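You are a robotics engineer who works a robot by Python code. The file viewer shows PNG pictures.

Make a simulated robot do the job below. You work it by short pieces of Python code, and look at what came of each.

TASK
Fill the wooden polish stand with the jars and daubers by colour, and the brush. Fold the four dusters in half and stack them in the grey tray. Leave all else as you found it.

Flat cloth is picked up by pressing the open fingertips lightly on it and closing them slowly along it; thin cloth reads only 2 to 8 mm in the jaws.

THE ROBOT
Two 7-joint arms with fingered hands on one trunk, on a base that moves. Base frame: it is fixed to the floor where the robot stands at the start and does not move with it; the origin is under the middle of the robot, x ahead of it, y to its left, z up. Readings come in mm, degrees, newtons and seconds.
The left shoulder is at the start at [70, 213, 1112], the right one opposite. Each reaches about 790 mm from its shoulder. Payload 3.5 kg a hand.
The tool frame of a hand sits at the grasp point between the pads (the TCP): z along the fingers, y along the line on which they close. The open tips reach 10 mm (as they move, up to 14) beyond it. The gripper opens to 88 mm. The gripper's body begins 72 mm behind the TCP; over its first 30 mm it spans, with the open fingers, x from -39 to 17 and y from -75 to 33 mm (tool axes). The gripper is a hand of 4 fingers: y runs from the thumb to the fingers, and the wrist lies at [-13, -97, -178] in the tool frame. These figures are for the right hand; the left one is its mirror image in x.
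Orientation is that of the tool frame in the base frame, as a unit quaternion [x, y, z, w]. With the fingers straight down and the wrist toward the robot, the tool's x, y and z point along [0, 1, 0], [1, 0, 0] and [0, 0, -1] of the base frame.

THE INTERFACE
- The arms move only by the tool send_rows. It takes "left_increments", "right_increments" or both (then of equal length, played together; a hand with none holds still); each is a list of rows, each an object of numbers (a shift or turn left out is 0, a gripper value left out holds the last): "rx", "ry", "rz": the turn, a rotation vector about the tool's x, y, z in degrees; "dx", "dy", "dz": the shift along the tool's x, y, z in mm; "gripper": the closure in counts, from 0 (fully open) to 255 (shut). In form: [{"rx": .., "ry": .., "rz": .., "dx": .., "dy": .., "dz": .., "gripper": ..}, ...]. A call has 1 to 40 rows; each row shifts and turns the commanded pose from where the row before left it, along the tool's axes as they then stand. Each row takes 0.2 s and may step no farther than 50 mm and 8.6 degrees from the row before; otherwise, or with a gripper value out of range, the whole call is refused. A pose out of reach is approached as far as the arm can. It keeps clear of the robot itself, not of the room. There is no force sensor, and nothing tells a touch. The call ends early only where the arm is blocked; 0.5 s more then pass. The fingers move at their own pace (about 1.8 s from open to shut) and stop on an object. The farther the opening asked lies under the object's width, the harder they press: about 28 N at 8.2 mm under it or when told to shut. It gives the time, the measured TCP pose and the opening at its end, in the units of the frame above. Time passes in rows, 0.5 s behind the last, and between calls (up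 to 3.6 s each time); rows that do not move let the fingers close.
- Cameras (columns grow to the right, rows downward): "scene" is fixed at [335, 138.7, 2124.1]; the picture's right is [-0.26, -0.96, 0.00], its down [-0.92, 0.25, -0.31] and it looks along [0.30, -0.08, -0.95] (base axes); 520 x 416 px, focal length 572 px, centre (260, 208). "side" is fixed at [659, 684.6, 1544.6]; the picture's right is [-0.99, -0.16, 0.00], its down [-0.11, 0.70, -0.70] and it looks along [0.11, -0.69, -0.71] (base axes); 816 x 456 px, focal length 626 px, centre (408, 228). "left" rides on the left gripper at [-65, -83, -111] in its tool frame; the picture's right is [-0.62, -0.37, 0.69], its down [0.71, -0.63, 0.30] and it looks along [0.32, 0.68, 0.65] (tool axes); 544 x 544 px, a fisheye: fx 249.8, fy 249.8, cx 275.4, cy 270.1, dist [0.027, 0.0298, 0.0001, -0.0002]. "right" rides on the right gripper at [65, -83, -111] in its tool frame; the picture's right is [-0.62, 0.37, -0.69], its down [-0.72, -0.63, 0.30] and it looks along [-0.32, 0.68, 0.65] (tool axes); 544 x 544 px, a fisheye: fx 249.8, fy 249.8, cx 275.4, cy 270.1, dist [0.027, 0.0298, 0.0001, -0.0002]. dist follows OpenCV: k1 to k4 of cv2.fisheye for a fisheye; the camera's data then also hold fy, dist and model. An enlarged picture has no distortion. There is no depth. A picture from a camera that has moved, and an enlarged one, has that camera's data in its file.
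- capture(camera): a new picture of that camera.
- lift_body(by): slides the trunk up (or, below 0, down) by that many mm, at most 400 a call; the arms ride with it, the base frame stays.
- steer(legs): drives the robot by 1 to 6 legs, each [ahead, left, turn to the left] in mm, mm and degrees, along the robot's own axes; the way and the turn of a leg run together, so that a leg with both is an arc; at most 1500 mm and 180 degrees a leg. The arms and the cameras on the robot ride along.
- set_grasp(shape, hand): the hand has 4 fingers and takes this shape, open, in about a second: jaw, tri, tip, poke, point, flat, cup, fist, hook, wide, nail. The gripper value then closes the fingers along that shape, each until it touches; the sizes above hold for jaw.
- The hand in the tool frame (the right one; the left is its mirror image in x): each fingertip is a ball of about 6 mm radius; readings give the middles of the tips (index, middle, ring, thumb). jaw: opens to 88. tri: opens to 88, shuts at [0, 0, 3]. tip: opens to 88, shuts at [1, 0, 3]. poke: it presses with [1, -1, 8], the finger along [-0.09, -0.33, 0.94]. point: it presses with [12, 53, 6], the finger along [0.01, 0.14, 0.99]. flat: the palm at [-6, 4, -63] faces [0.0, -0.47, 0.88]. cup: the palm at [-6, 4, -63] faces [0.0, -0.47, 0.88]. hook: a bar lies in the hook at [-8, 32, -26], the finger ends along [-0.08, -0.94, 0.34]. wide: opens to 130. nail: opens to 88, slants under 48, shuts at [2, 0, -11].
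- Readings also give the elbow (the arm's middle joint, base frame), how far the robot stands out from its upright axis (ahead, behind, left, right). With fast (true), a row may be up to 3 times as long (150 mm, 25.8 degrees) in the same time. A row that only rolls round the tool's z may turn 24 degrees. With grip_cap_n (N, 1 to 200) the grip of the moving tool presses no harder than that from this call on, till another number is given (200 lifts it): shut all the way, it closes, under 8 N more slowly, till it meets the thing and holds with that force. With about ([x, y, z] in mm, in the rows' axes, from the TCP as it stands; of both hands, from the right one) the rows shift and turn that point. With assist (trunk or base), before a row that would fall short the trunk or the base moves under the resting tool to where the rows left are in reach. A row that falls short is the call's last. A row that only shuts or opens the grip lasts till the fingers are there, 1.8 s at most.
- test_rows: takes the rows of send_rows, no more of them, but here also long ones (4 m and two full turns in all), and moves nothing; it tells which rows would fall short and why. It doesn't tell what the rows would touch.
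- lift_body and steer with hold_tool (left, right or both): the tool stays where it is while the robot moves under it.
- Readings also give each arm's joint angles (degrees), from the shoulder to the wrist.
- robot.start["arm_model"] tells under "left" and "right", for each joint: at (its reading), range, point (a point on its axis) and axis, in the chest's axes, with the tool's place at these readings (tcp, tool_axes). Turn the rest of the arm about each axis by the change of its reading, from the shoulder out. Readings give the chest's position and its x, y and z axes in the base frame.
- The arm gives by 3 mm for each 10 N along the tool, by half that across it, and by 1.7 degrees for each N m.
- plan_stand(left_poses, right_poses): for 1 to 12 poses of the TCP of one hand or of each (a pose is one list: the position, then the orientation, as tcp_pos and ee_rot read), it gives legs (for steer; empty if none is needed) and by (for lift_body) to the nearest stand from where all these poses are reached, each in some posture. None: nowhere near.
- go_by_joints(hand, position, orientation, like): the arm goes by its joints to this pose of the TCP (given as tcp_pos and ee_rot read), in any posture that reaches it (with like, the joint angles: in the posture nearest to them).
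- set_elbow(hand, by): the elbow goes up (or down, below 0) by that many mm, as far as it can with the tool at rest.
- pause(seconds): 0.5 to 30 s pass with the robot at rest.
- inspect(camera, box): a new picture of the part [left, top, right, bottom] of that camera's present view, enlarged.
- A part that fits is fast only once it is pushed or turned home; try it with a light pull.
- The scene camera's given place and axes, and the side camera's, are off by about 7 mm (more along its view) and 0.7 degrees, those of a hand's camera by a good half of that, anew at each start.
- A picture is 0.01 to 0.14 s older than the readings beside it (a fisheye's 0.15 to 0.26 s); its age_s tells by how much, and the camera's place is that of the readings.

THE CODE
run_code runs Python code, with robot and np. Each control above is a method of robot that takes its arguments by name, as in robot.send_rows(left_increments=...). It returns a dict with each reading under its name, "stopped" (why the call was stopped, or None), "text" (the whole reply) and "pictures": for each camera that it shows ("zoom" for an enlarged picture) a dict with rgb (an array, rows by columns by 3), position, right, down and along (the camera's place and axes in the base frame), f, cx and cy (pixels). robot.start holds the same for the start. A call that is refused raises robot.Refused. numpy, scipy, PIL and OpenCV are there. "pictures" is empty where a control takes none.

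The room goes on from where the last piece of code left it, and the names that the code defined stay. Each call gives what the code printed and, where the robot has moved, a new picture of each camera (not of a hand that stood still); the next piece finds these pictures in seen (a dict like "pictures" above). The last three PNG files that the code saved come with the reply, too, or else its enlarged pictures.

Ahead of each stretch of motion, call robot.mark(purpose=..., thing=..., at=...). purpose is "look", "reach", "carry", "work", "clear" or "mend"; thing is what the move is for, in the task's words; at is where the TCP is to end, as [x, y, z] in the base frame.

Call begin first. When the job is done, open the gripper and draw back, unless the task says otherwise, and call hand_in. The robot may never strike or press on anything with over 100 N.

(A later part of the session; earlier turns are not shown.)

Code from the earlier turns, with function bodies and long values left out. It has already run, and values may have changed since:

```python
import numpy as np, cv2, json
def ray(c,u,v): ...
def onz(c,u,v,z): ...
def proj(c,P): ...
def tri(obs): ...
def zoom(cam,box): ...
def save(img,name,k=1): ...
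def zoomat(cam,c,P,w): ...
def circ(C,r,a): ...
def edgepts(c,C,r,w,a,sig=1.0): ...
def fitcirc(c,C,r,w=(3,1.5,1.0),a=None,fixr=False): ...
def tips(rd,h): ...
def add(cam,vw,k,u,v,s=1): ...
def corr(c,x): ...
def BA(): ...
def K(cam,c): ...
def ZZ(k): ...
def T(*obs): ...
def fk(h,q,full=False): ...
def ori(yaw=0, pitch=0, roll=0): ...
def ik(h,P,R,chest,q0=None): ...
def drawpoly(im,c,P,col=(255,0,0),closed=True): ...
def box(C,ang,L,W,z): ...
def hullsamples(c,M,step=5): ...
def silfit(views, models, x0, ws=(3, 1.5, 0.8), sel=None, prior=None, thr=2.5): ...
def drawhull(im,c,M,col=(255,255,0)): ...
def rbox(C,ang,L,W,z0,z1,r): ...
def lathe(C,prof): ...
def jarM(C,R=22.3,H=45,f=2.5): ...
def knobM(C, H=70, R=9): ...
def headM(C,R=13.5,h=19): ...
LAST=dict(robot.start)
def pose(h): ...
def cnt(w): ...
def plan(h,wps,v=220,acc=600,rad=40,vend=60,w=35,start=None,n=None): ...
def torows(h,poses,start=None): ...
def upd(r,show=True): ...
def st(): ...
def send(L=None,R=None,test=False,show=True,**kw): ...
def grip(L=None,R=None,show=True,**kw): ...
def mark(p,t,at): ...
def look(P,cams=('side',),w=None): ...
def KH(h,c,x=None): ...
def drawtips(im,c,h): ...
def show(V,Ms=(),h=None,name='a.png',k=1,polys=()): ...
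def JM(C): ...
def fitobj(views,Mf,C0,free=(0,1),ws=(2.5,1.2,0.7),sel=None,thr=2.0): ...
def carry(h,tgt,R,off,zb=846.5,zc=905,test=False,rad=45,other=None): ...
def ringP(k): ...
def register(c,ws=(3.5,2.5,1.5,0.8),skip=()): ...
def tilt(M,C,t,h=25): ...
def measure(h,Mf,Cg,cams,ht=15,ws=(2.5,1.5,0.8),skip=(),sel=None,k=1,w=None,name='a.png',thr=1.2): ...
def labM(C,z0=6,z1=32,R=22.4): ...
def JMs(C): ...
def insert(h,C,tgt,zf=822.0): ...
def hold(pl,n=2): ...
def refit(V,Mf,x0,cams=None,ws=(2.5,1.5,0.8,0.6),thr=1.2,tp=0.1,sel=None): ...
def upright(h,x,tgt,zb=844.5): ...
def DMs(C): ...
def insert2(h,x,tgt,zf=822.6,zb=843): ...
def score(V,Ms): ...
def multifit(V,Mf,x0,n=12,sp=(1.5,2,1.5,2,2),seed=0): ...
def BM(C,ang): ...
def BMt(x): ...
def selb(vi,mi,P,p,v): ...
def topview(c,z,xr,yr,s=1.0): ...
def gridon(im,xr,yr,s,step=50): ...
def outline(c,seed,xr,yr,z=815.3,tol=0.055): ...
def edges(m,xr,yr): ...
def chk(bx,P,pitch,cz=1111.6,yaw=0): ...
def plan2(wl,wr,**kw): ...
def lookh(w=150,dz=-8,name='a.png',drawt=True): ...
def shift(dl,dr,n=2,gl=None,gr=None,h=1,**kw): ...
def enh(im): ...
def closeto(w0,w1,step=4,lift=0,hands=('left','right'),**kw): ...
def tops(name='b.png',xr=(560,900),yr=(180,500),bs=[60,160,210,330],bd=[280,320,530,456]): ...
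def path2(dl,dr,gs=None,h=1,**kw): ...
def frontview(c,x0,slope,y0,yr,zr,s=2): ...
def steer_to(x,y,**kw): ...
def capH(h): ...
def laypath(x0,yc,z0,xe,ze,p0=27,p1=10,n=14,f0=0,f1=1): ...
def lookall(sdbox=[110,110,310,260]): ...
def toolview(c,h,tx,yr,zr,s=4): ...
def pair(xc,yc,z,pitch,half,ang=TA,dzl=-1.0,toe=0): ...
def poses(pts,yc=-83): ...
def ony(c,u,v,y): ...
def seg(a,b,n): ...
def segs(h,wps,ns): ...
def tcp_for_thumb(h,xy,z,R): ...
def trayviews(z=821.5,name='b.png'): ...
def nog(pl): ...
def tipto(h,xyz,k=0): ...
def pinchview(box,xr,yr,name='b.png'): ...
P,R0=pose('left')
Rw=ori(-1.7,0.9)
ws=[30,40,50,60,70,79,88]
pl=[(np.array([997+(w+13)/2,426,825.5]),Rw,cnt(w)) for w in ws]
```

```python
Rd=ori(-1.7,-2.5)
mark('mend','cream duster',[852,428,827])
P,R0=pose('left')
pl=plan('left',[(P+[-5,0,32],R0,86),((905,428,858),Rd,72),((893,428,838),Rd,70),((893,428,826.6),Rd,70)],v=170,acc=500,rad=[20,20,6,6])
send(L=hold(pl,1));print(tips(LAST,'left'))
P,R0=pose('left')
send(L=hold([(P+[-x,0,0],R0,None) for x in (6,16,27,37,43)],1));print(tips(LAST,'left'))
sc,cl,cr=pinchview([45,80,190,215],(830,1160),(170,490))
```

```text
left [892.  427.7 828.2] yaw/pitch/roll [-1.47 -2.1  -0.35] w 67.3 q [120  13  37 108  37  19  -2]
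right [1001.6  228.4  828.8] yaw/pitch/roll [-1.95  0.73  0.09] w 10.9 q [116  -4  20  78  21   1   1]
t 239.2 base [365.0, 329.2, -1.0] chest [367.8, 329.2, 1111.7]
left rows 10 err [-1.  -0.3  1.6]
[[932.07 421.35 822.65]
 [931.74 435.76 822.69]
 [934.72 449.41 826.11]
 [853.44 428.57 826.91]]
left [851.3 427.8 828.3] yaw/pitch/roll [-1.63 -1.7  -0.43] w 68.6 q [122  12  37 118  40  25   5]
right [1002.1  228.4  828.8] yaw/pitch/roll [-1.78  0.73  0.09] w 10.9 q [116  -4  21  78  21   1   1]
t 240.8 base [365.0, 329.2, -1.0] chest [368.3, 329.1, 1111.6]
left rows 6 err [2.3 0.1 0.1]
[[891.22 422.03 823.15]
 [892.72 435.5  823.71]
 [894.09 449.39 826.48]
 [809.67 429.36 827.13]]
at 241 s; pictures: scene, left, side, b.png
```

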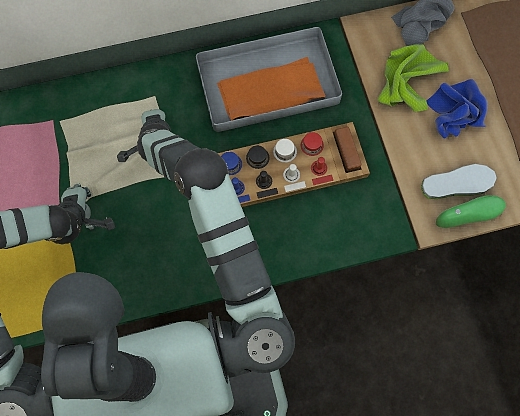

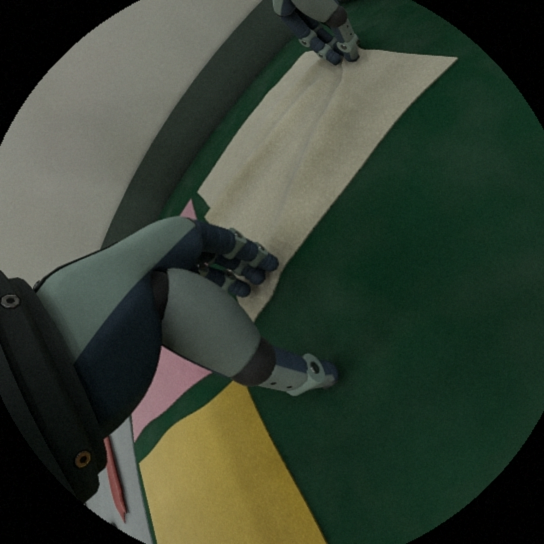

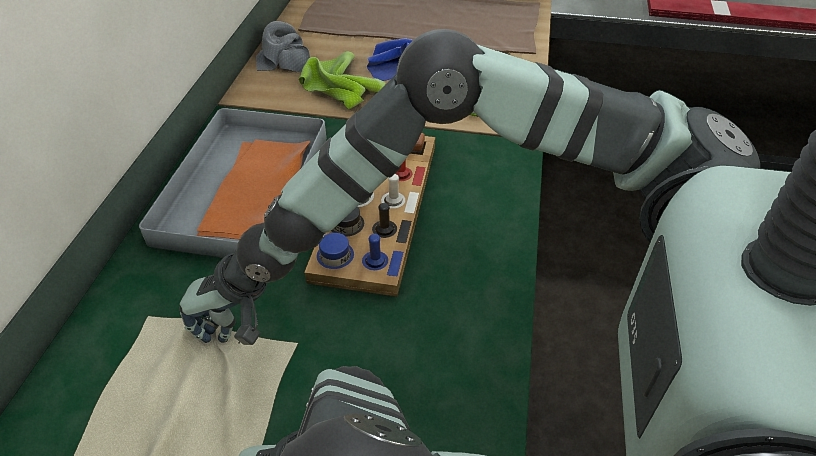

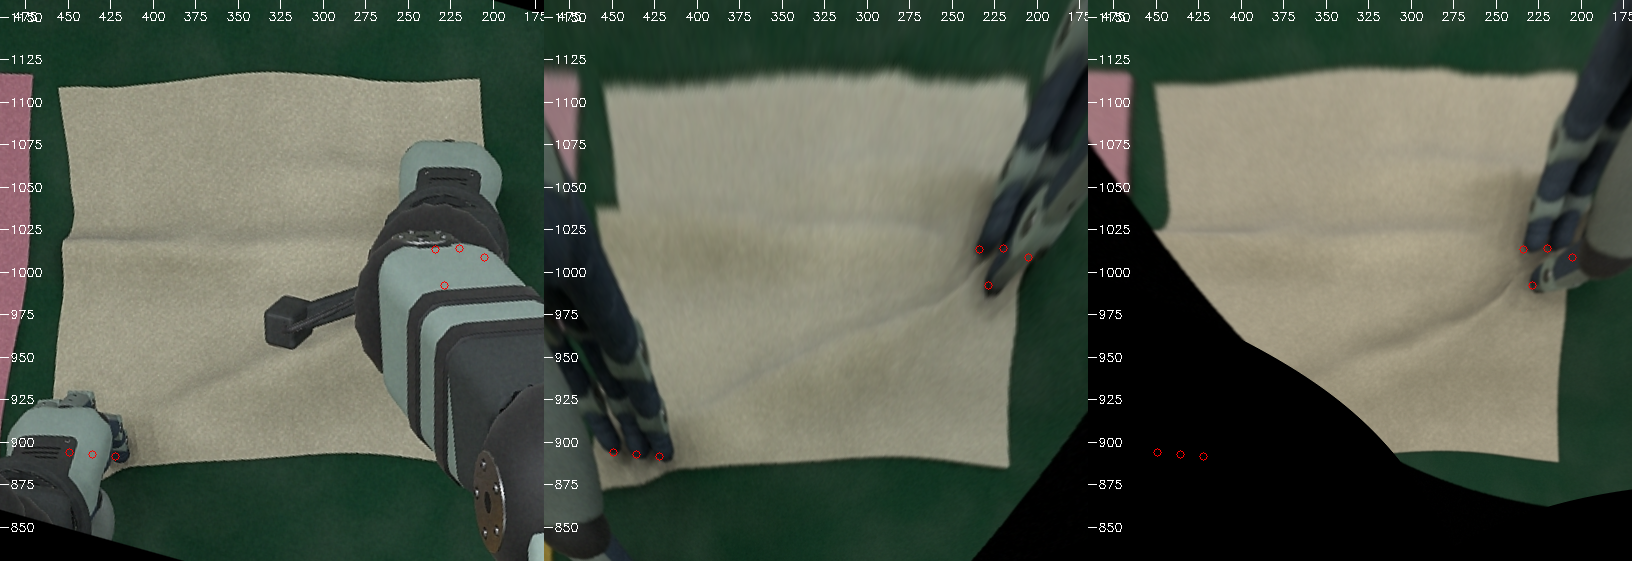

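```python
P,R0=pose('left')
send(L=hold([(P+d,R0,None) for d in ([-6,-4,-0.4],[-14,-9,-0.4],[-19,-12,-0.4])],1));print(tips(LAST,'left'))
P,R0=pose('left');Rw=ori(-1.7,1.0)
mark('reach','cream duster',[985,426,850])
pl=plan('left',[(P+[2,0,24],R0,70),((985,424,852),Rw,70)],v=170,acc=500,rad=15)
send(L=hold(pl,1))
sc,cl,cr=pinchview([45,80,190,215],(830,1160),(170,490))
V=lookh(w=260,dz=-30,name='c.png',drawt=False)
```

```text
left [833.1 418.1 828.8] yaw/pitch/roll [-1.3  -1.46 -0.18] w 68.9 q [123  10  38 121  43  27  11]
right [1001.9  228.6  828.8] yaw/pitch/roll [-1.78  0.73  0.09] w 10.9 q [116  -4  20  78  21   1   1]
t 242.1 base [365.0, 329.2, -1.0] chest [368.0, 329.6, 1111.7]
left rows 4 err [0.8 2.3 0.9]
[[873.08 412.18 824.49]
 [873.41 426.48 824.55]
 [875.78 439.94 827.26]
 [791.47 419.44 827.46]]
left [981.7 421.3 845.6] yaw/pitch/roll [-1.95 -0.32 -0.33] w 69.2 q [116   9  36  86  33   7 -12]
right [1002.   228.5  828.8] yaw/pitch/roll [-1.78  0.73  0.09] w 10.9 q [116  -4  21  78  21   1   1]
t 244.2 base [365.0, 329.2, -1.0] chest [368.7, 329.2, 1112.0]
left rows 9 err [-3.3 -2.7 -6.4]
at 244 s; pictures: scene, left, side, b.png, c.png
```

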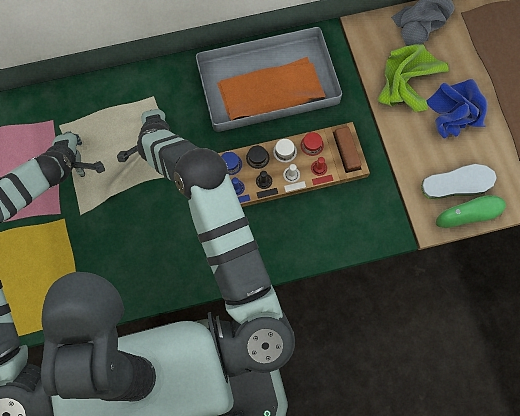

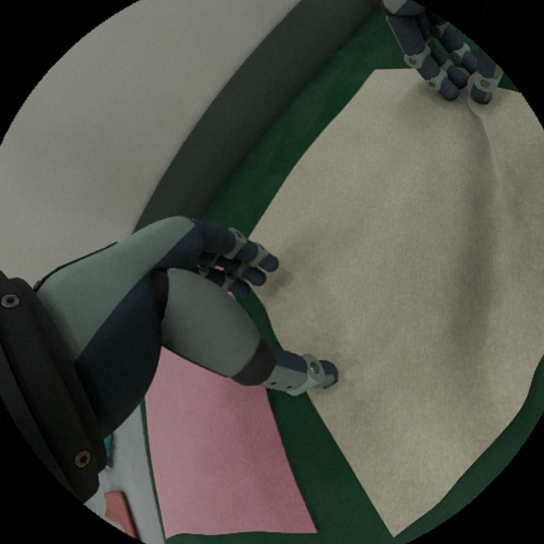

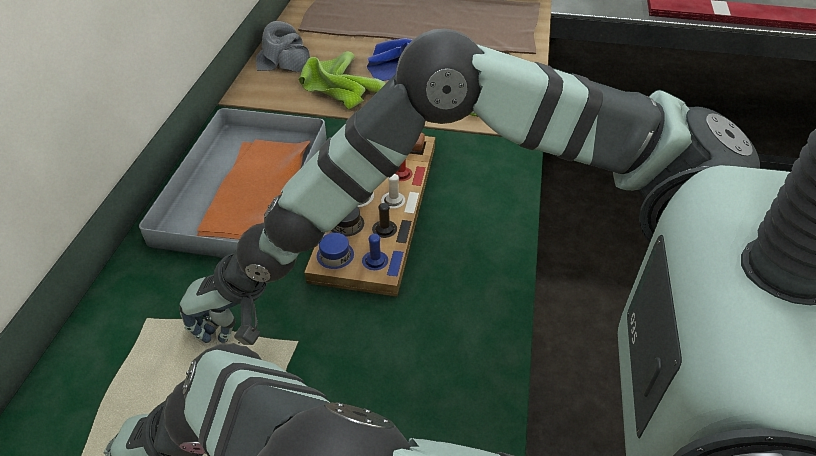

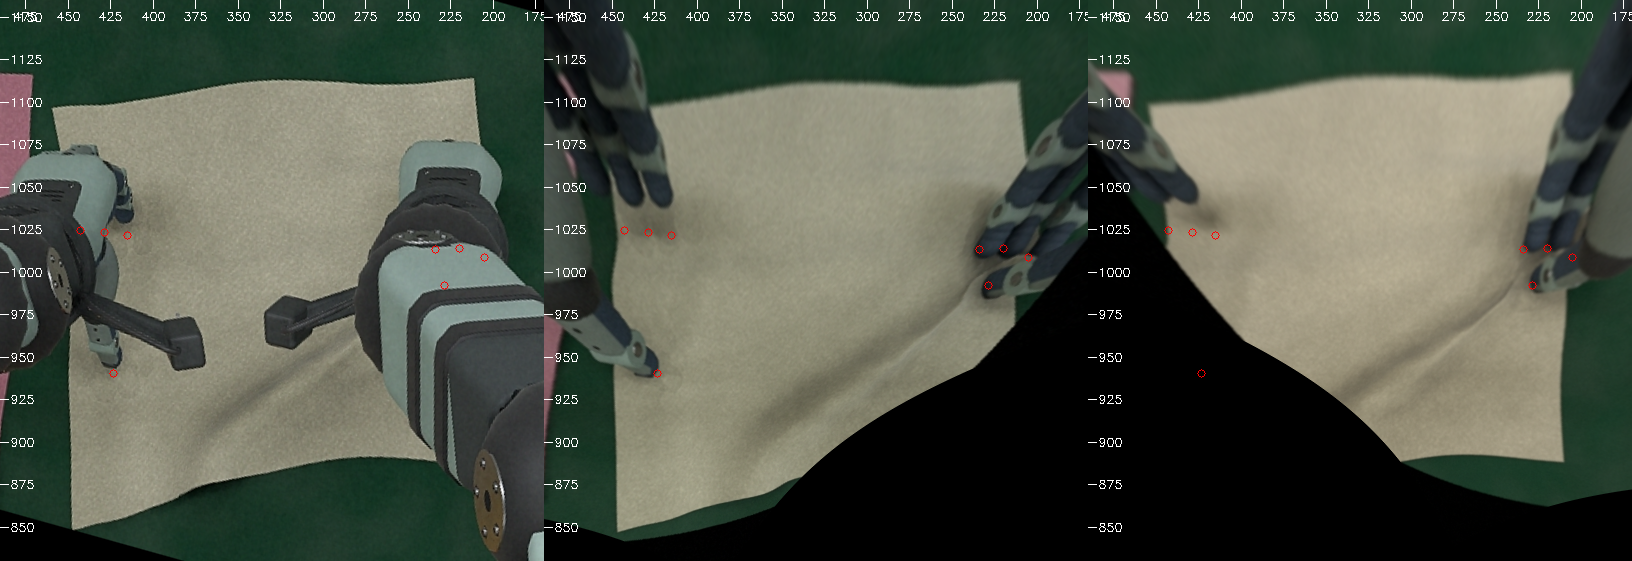

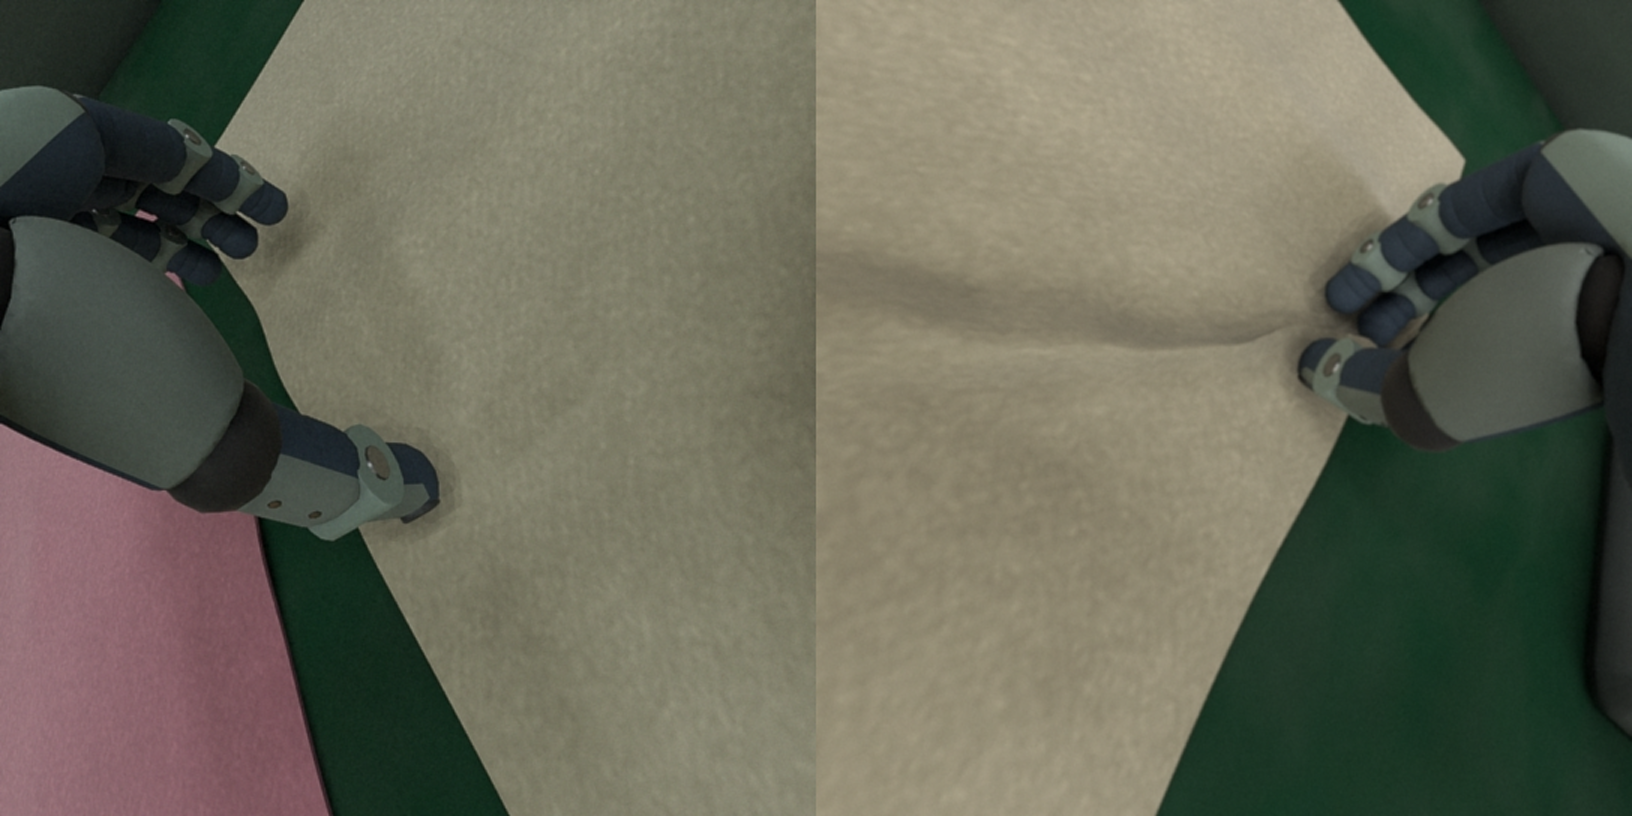

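```python
mark('work','cream duster',[979,423,826])
Rw=ori(0,1.2)
pl=segs('left',[((969.5,423,832),Rw,62),((969.5,423,824.4),Rw,62),((969.5,423,824.4),Rw,62),((979,423,824.4),Rw,53)],[2,1,1,3])
send(L=hold(pl,1))
print(tips(LAST,'left'),tips(LAST,'right'))
sc,cl,cr=pinchview([45,80,190,220],(830,1140),(170,490))
V=lookh(w=200,dz=-8,name='c.png',drawt=False)
```

```text
left [980.4 423.6 825.5] yaw/pitch/roll [-0.16  1.62  0.16] w 28.9 q [114   8  35  86  33  12  -9]
right [1002.   228.5  828.8] yaw/pitch/roll [-1.78  0.57  0.09] w 10.9 q [116  -4  21  78  21   1   1]
t 246.3 base [365.0, 329.2, -1.0] chest [368.6, 329.2, 1112.0]
left rows 8 err [1.4 0.6 1.1]
[[ 996.33  418.26  824.04]
 [1004.29  432.14  823.4 ]
 [1002.66  446.54  826.19]
 [ 971.27  421.82  826.14]] [[1013.    233.96  826.32]
 [1013.65  219.54  826.1 ]
 [1008.47  204.99  829.33]
 [ 991.92  228.62  826.6 ]]
at 247 s; pictures: scene, left, side, b.png, c.png
```

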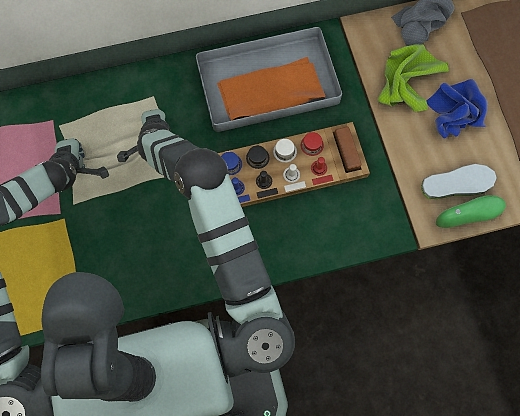

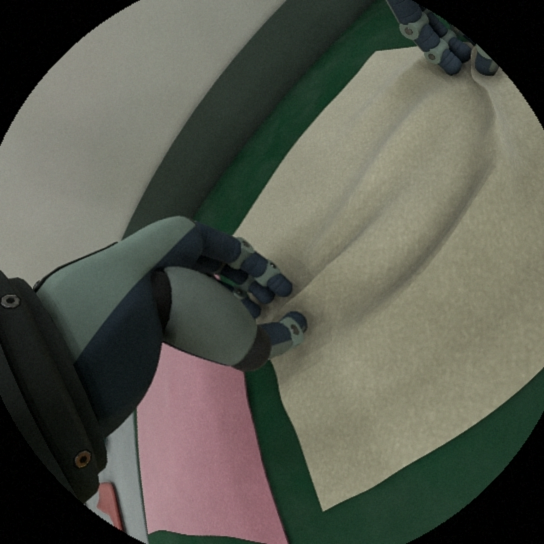

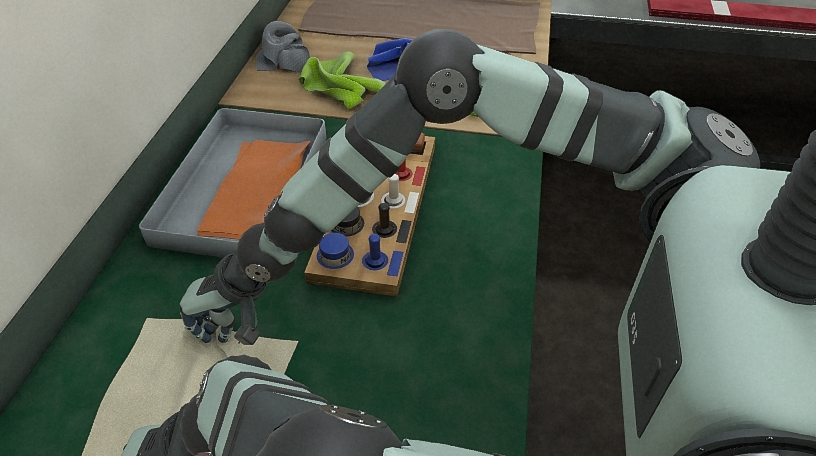

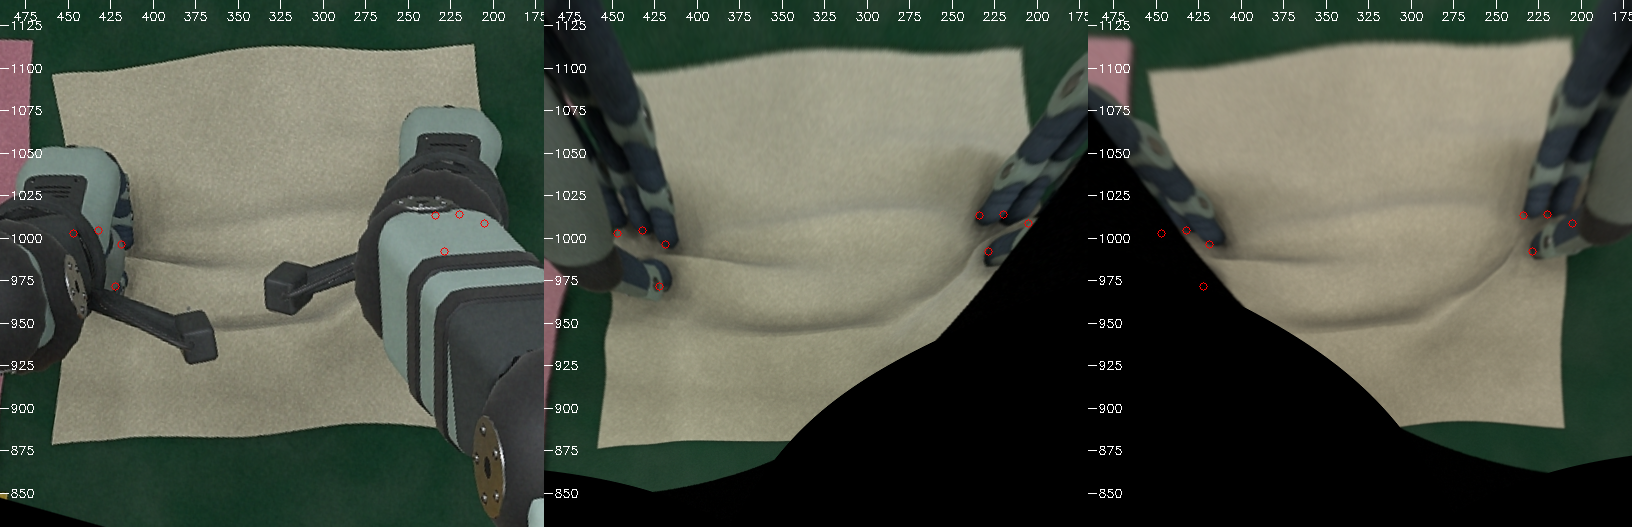

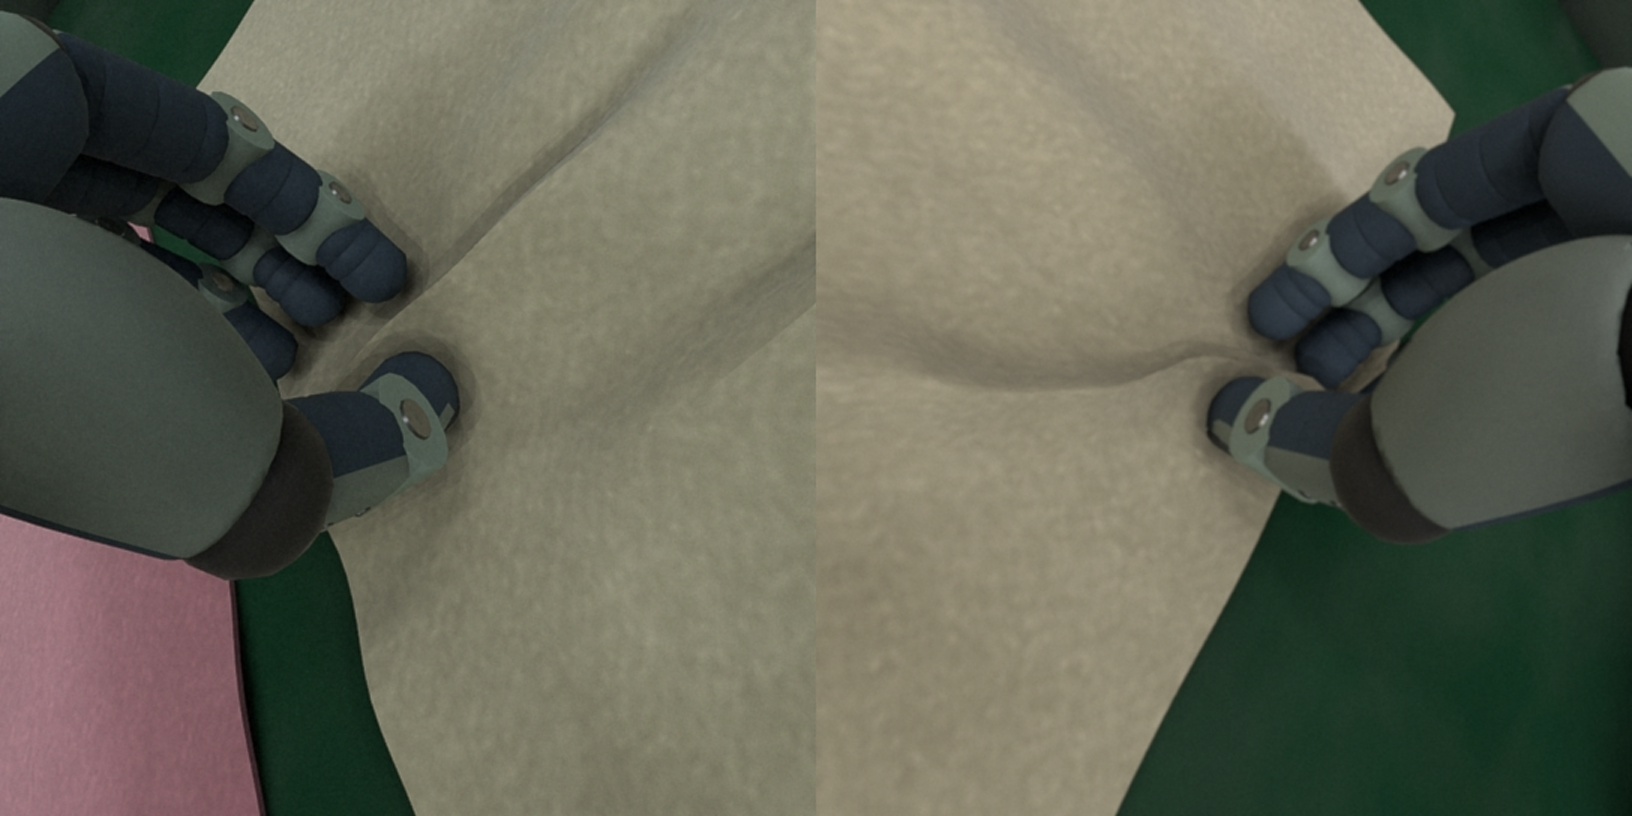

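```python
mark('work','cream duster',[984,423,826])
path2([[2,0,0.5],[4,0,0.8],[5,0,1],[5,0,1],[5,0,1]],[[0,0,0.3],[0,0,0.6],[0,0,0.6],[0,0,0.6],[0,0,0.6]],gs=[22,17,12,6,0],h=2,grip_cap_n=20)
print(tips(LAST,'left'),tips(LAST,'right'))
sc,cl,cr=pinchview([45,80,190,220],(830,1140),(170,490))
V=lookh(w=160,dz=-4,name='c.png',drawt=False)
```

```text
left [983.9 422.  826.3] yaw/pitch/roll [-0.16  1.38  0.08] w 6.0 q [113   7  35  85  33  11 -10]
right [1002.1  228.2  828.3] yaw/pitch/roll [-1.78  0.65  0.17] w 5.5 q [115  -4  20  78  21   1   1]
t 249.1 base [365.0, 329.2, -1.0] chest [368.2, 329.0, 1112.0]
left rows 7 err [-1.5 -1.6 -0.2]
right rows 7 err [ 0.1 -0.3 -1.1]
[[993.66 416.68 823.13]
 [991.36 430.88 824.99]
 [989.4  444.39 824.86]
 [983.39 421.4  826.69]] [[1009.01  231.29  826.99]
 [1010.15  219.15  826.07]
 [1006.09  205.17  828.18]
 [ 999.61  228.58  828.57]]
at 249 s; pictures: scene, right, left, side, b.png, c.png
```

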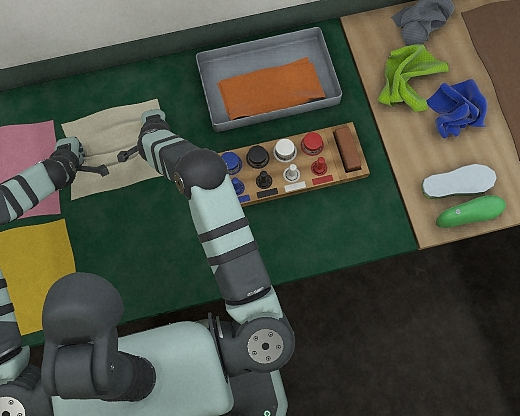

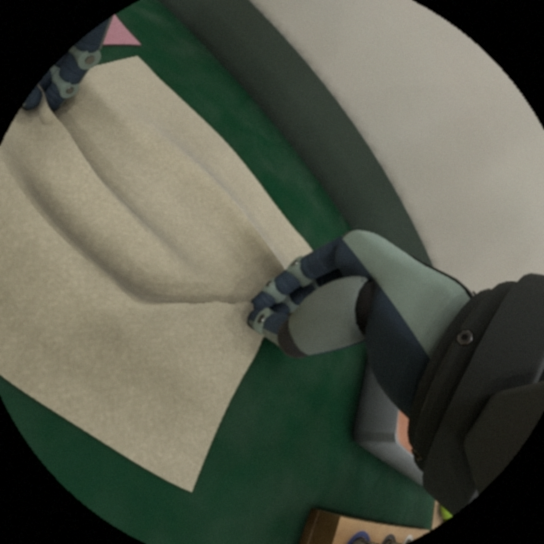

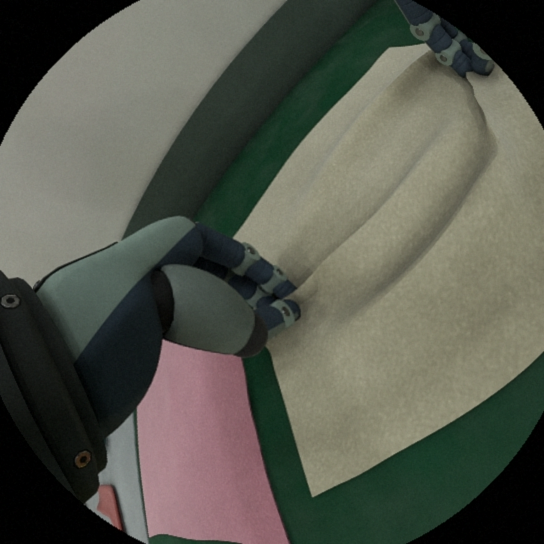

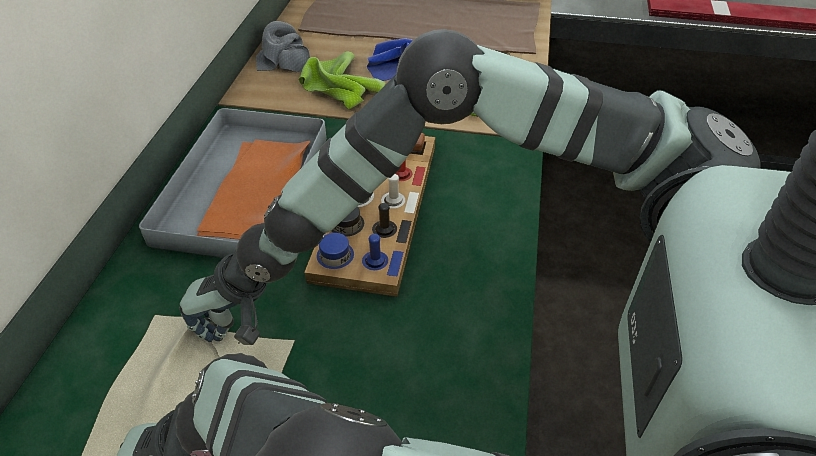

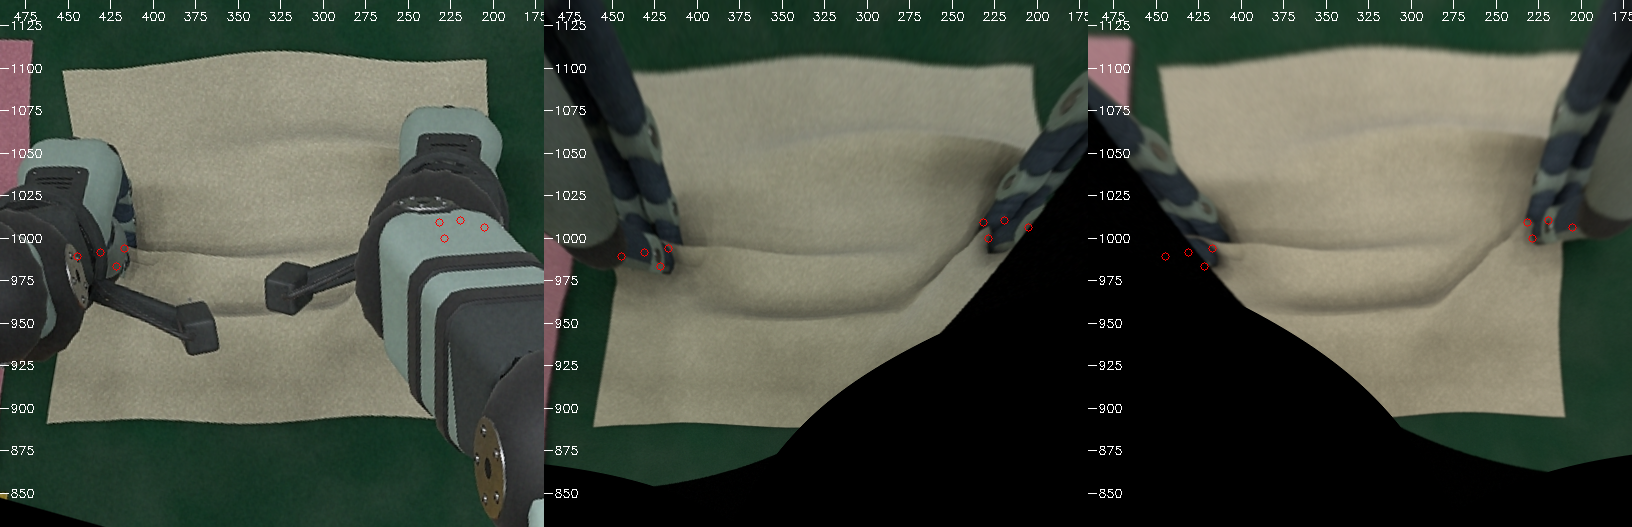

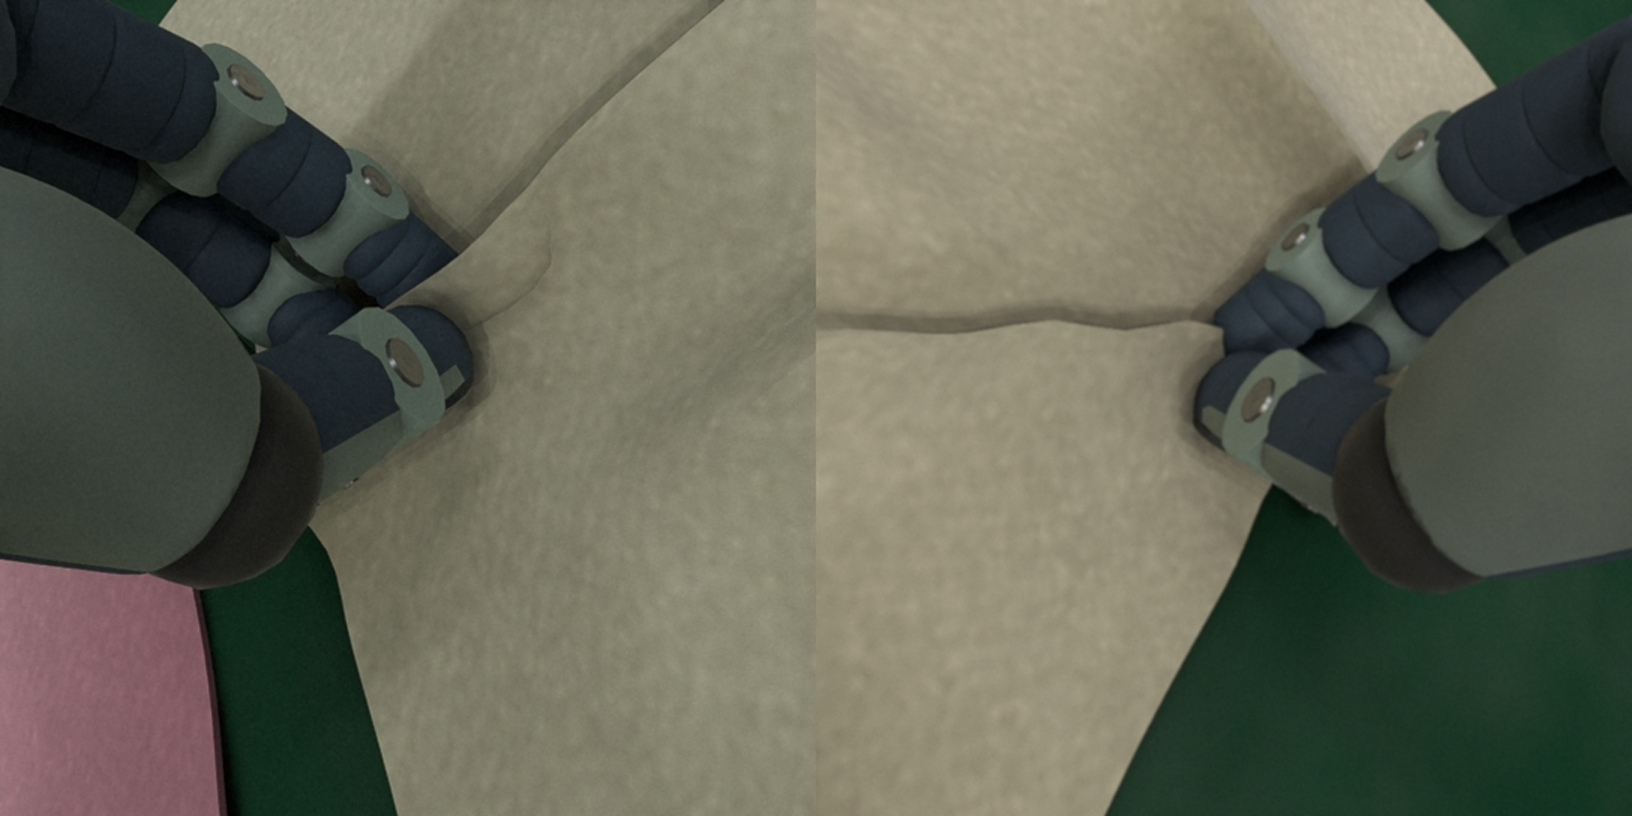

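```python
PL,RL=pose('left');PR,RR=pose('right')
mark('carry','cream duster',PR+[-3,0,55])
pl,pr=plan2([(PL+[2,0,15],None,None),(PL+[13,1,55],ori(-1.3,2),None)],[(PR+[0,0,15],None,None),(PR+[-6,0,55],ori(-1.3,2),None)],v=55,acc=150,rad=8)
send(hold(pl,1),hold(pr,1))
V=lookh(w=330,dz=-30,name='c.png',drawt=False)
sc=K('scene',zoom('scene',[45,85,190,215]));save(sc,'b.png',1.6)
```

```text
left [997.6 423.4 880.1] yaw/pitch/roll [-1.46  1.7  -0.06] w 6.0 q [120   8  36  84  34   5 -12]
right [996.8 228.1 882.3] yaw/pitch/roll [-1.29  2.03 -0.22] w 4.9 q [124  -3  22  84  22   0   1]
t 251.5 base [365.0, 329.2, -1.0] chest [369.3, 329.1, 1111.6]
left rows 9 err [ 0.7  0.4 -1.2]
right rows 9 err [ 0.7 -0.1 -1. ]
at 252 s; pictures: scene, right, left, side, c.png, b.png
```

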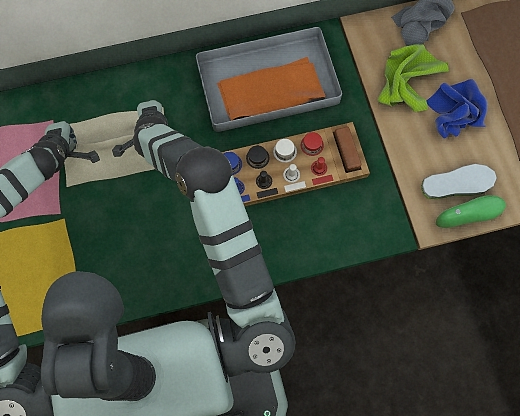

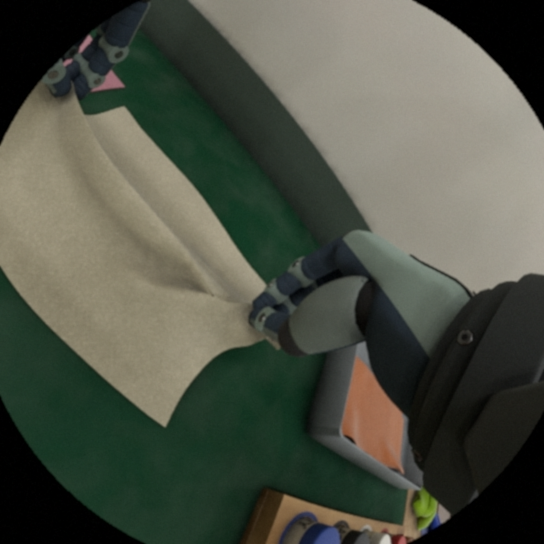

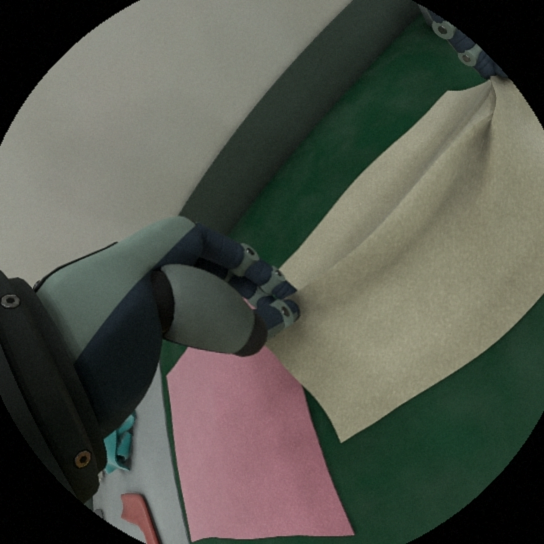

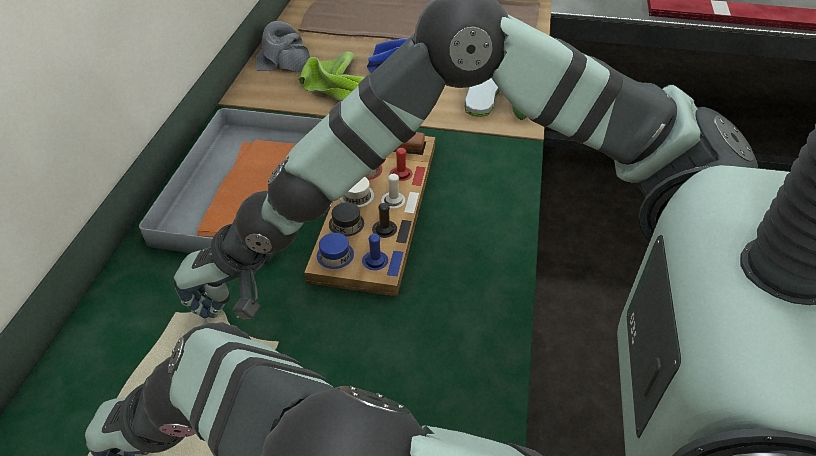

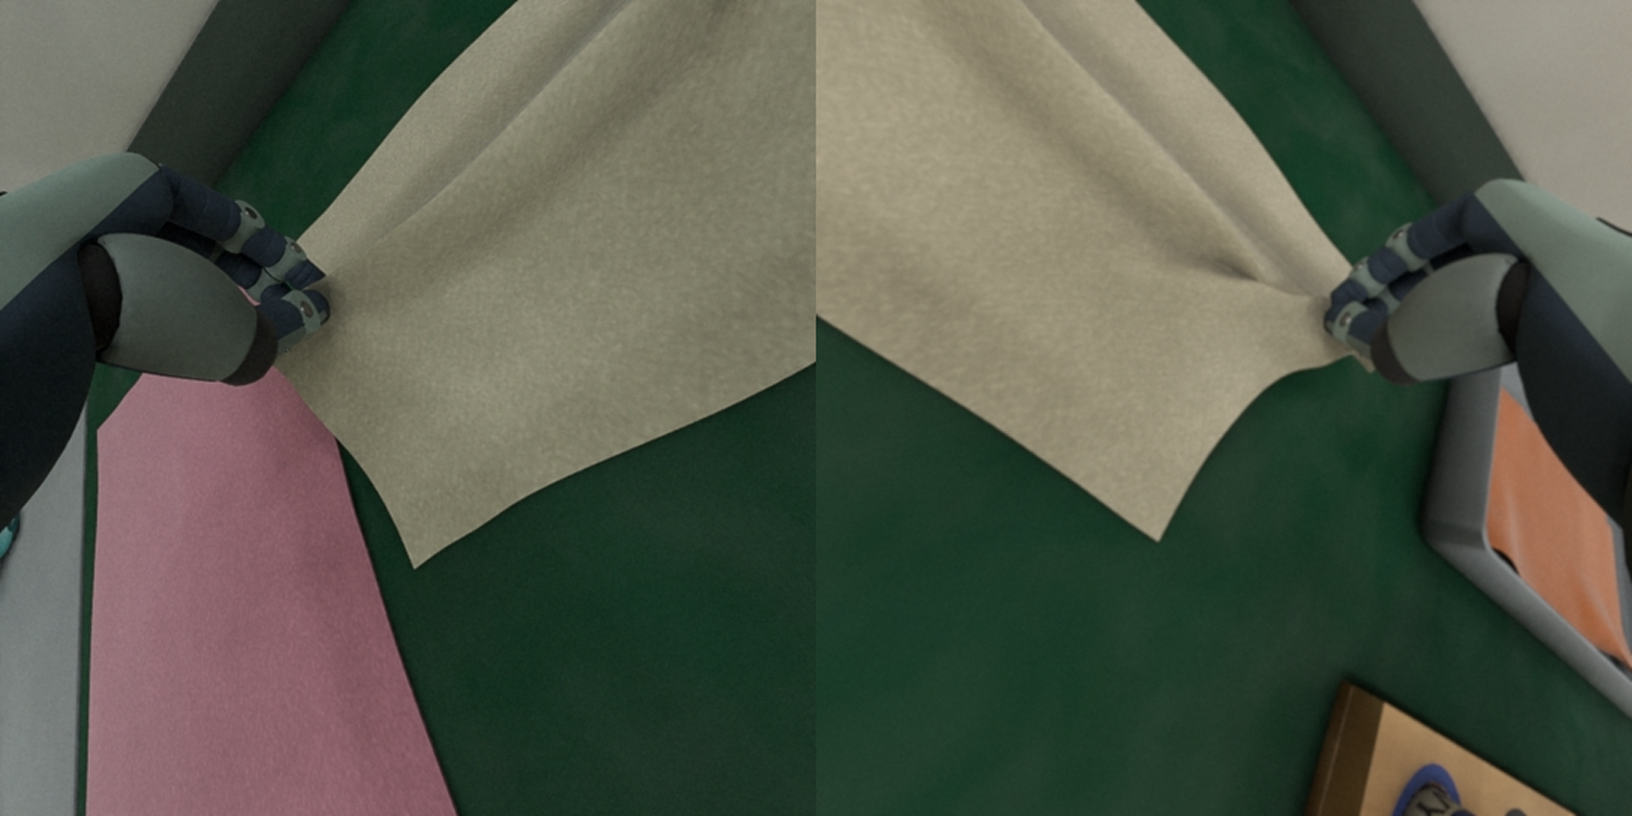

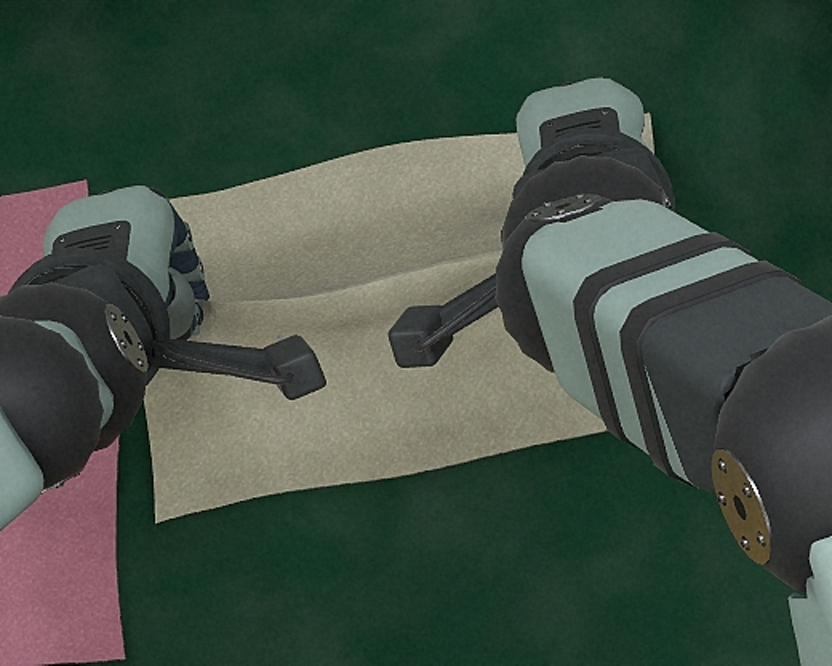

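```python
PL,RL=pose('left');PR,RR=pose('right')
yc=(PL[1]+PR[1])/2;HALF=98
a,b=pair(995,yc,935,3,HALF);a2,b2=pair(990,yc,990,3,HALF)
mark('carry','cream duster',b2[0])
pl,pr=plan2([a,a2],[b,b2],v=85,acc=200,rad=20)
send(hold(pl,2),hold(pr,2))
V=lookh(w=330,dz=-60,name='c.png',drawt=False)
sc=K('scene',zoom('scene',[30,70,175,200]));save(sc,'b.png',1.6)
sd=K('side',zoom('side',[20,200,420,456]));save(sd,'a.png',1.5)
```

```text
left [992.2 423.7 988.9] yaw/pitch/roll [-1.38  3.16  0.12] w 6.0 q [133  10  40  87  40  -4 -13]
right [988.  227.7 990.6] yaw/pitch/roll [-1.22  3.    0.11] w 4.7 q [139  -1  24  88  24 -10   0]
t 254.0 base [365.0, 329.2, -1.0] chest [369.2, 329.1, 1112.3]
left rows 12 err [-0.02 -0.02 -0.1 ]
right rows 12 err [ 0.22 -0.08 -0.4 ]
at 255 s; pictures: scene, right, left, side, c.png, b.png, a.png
```

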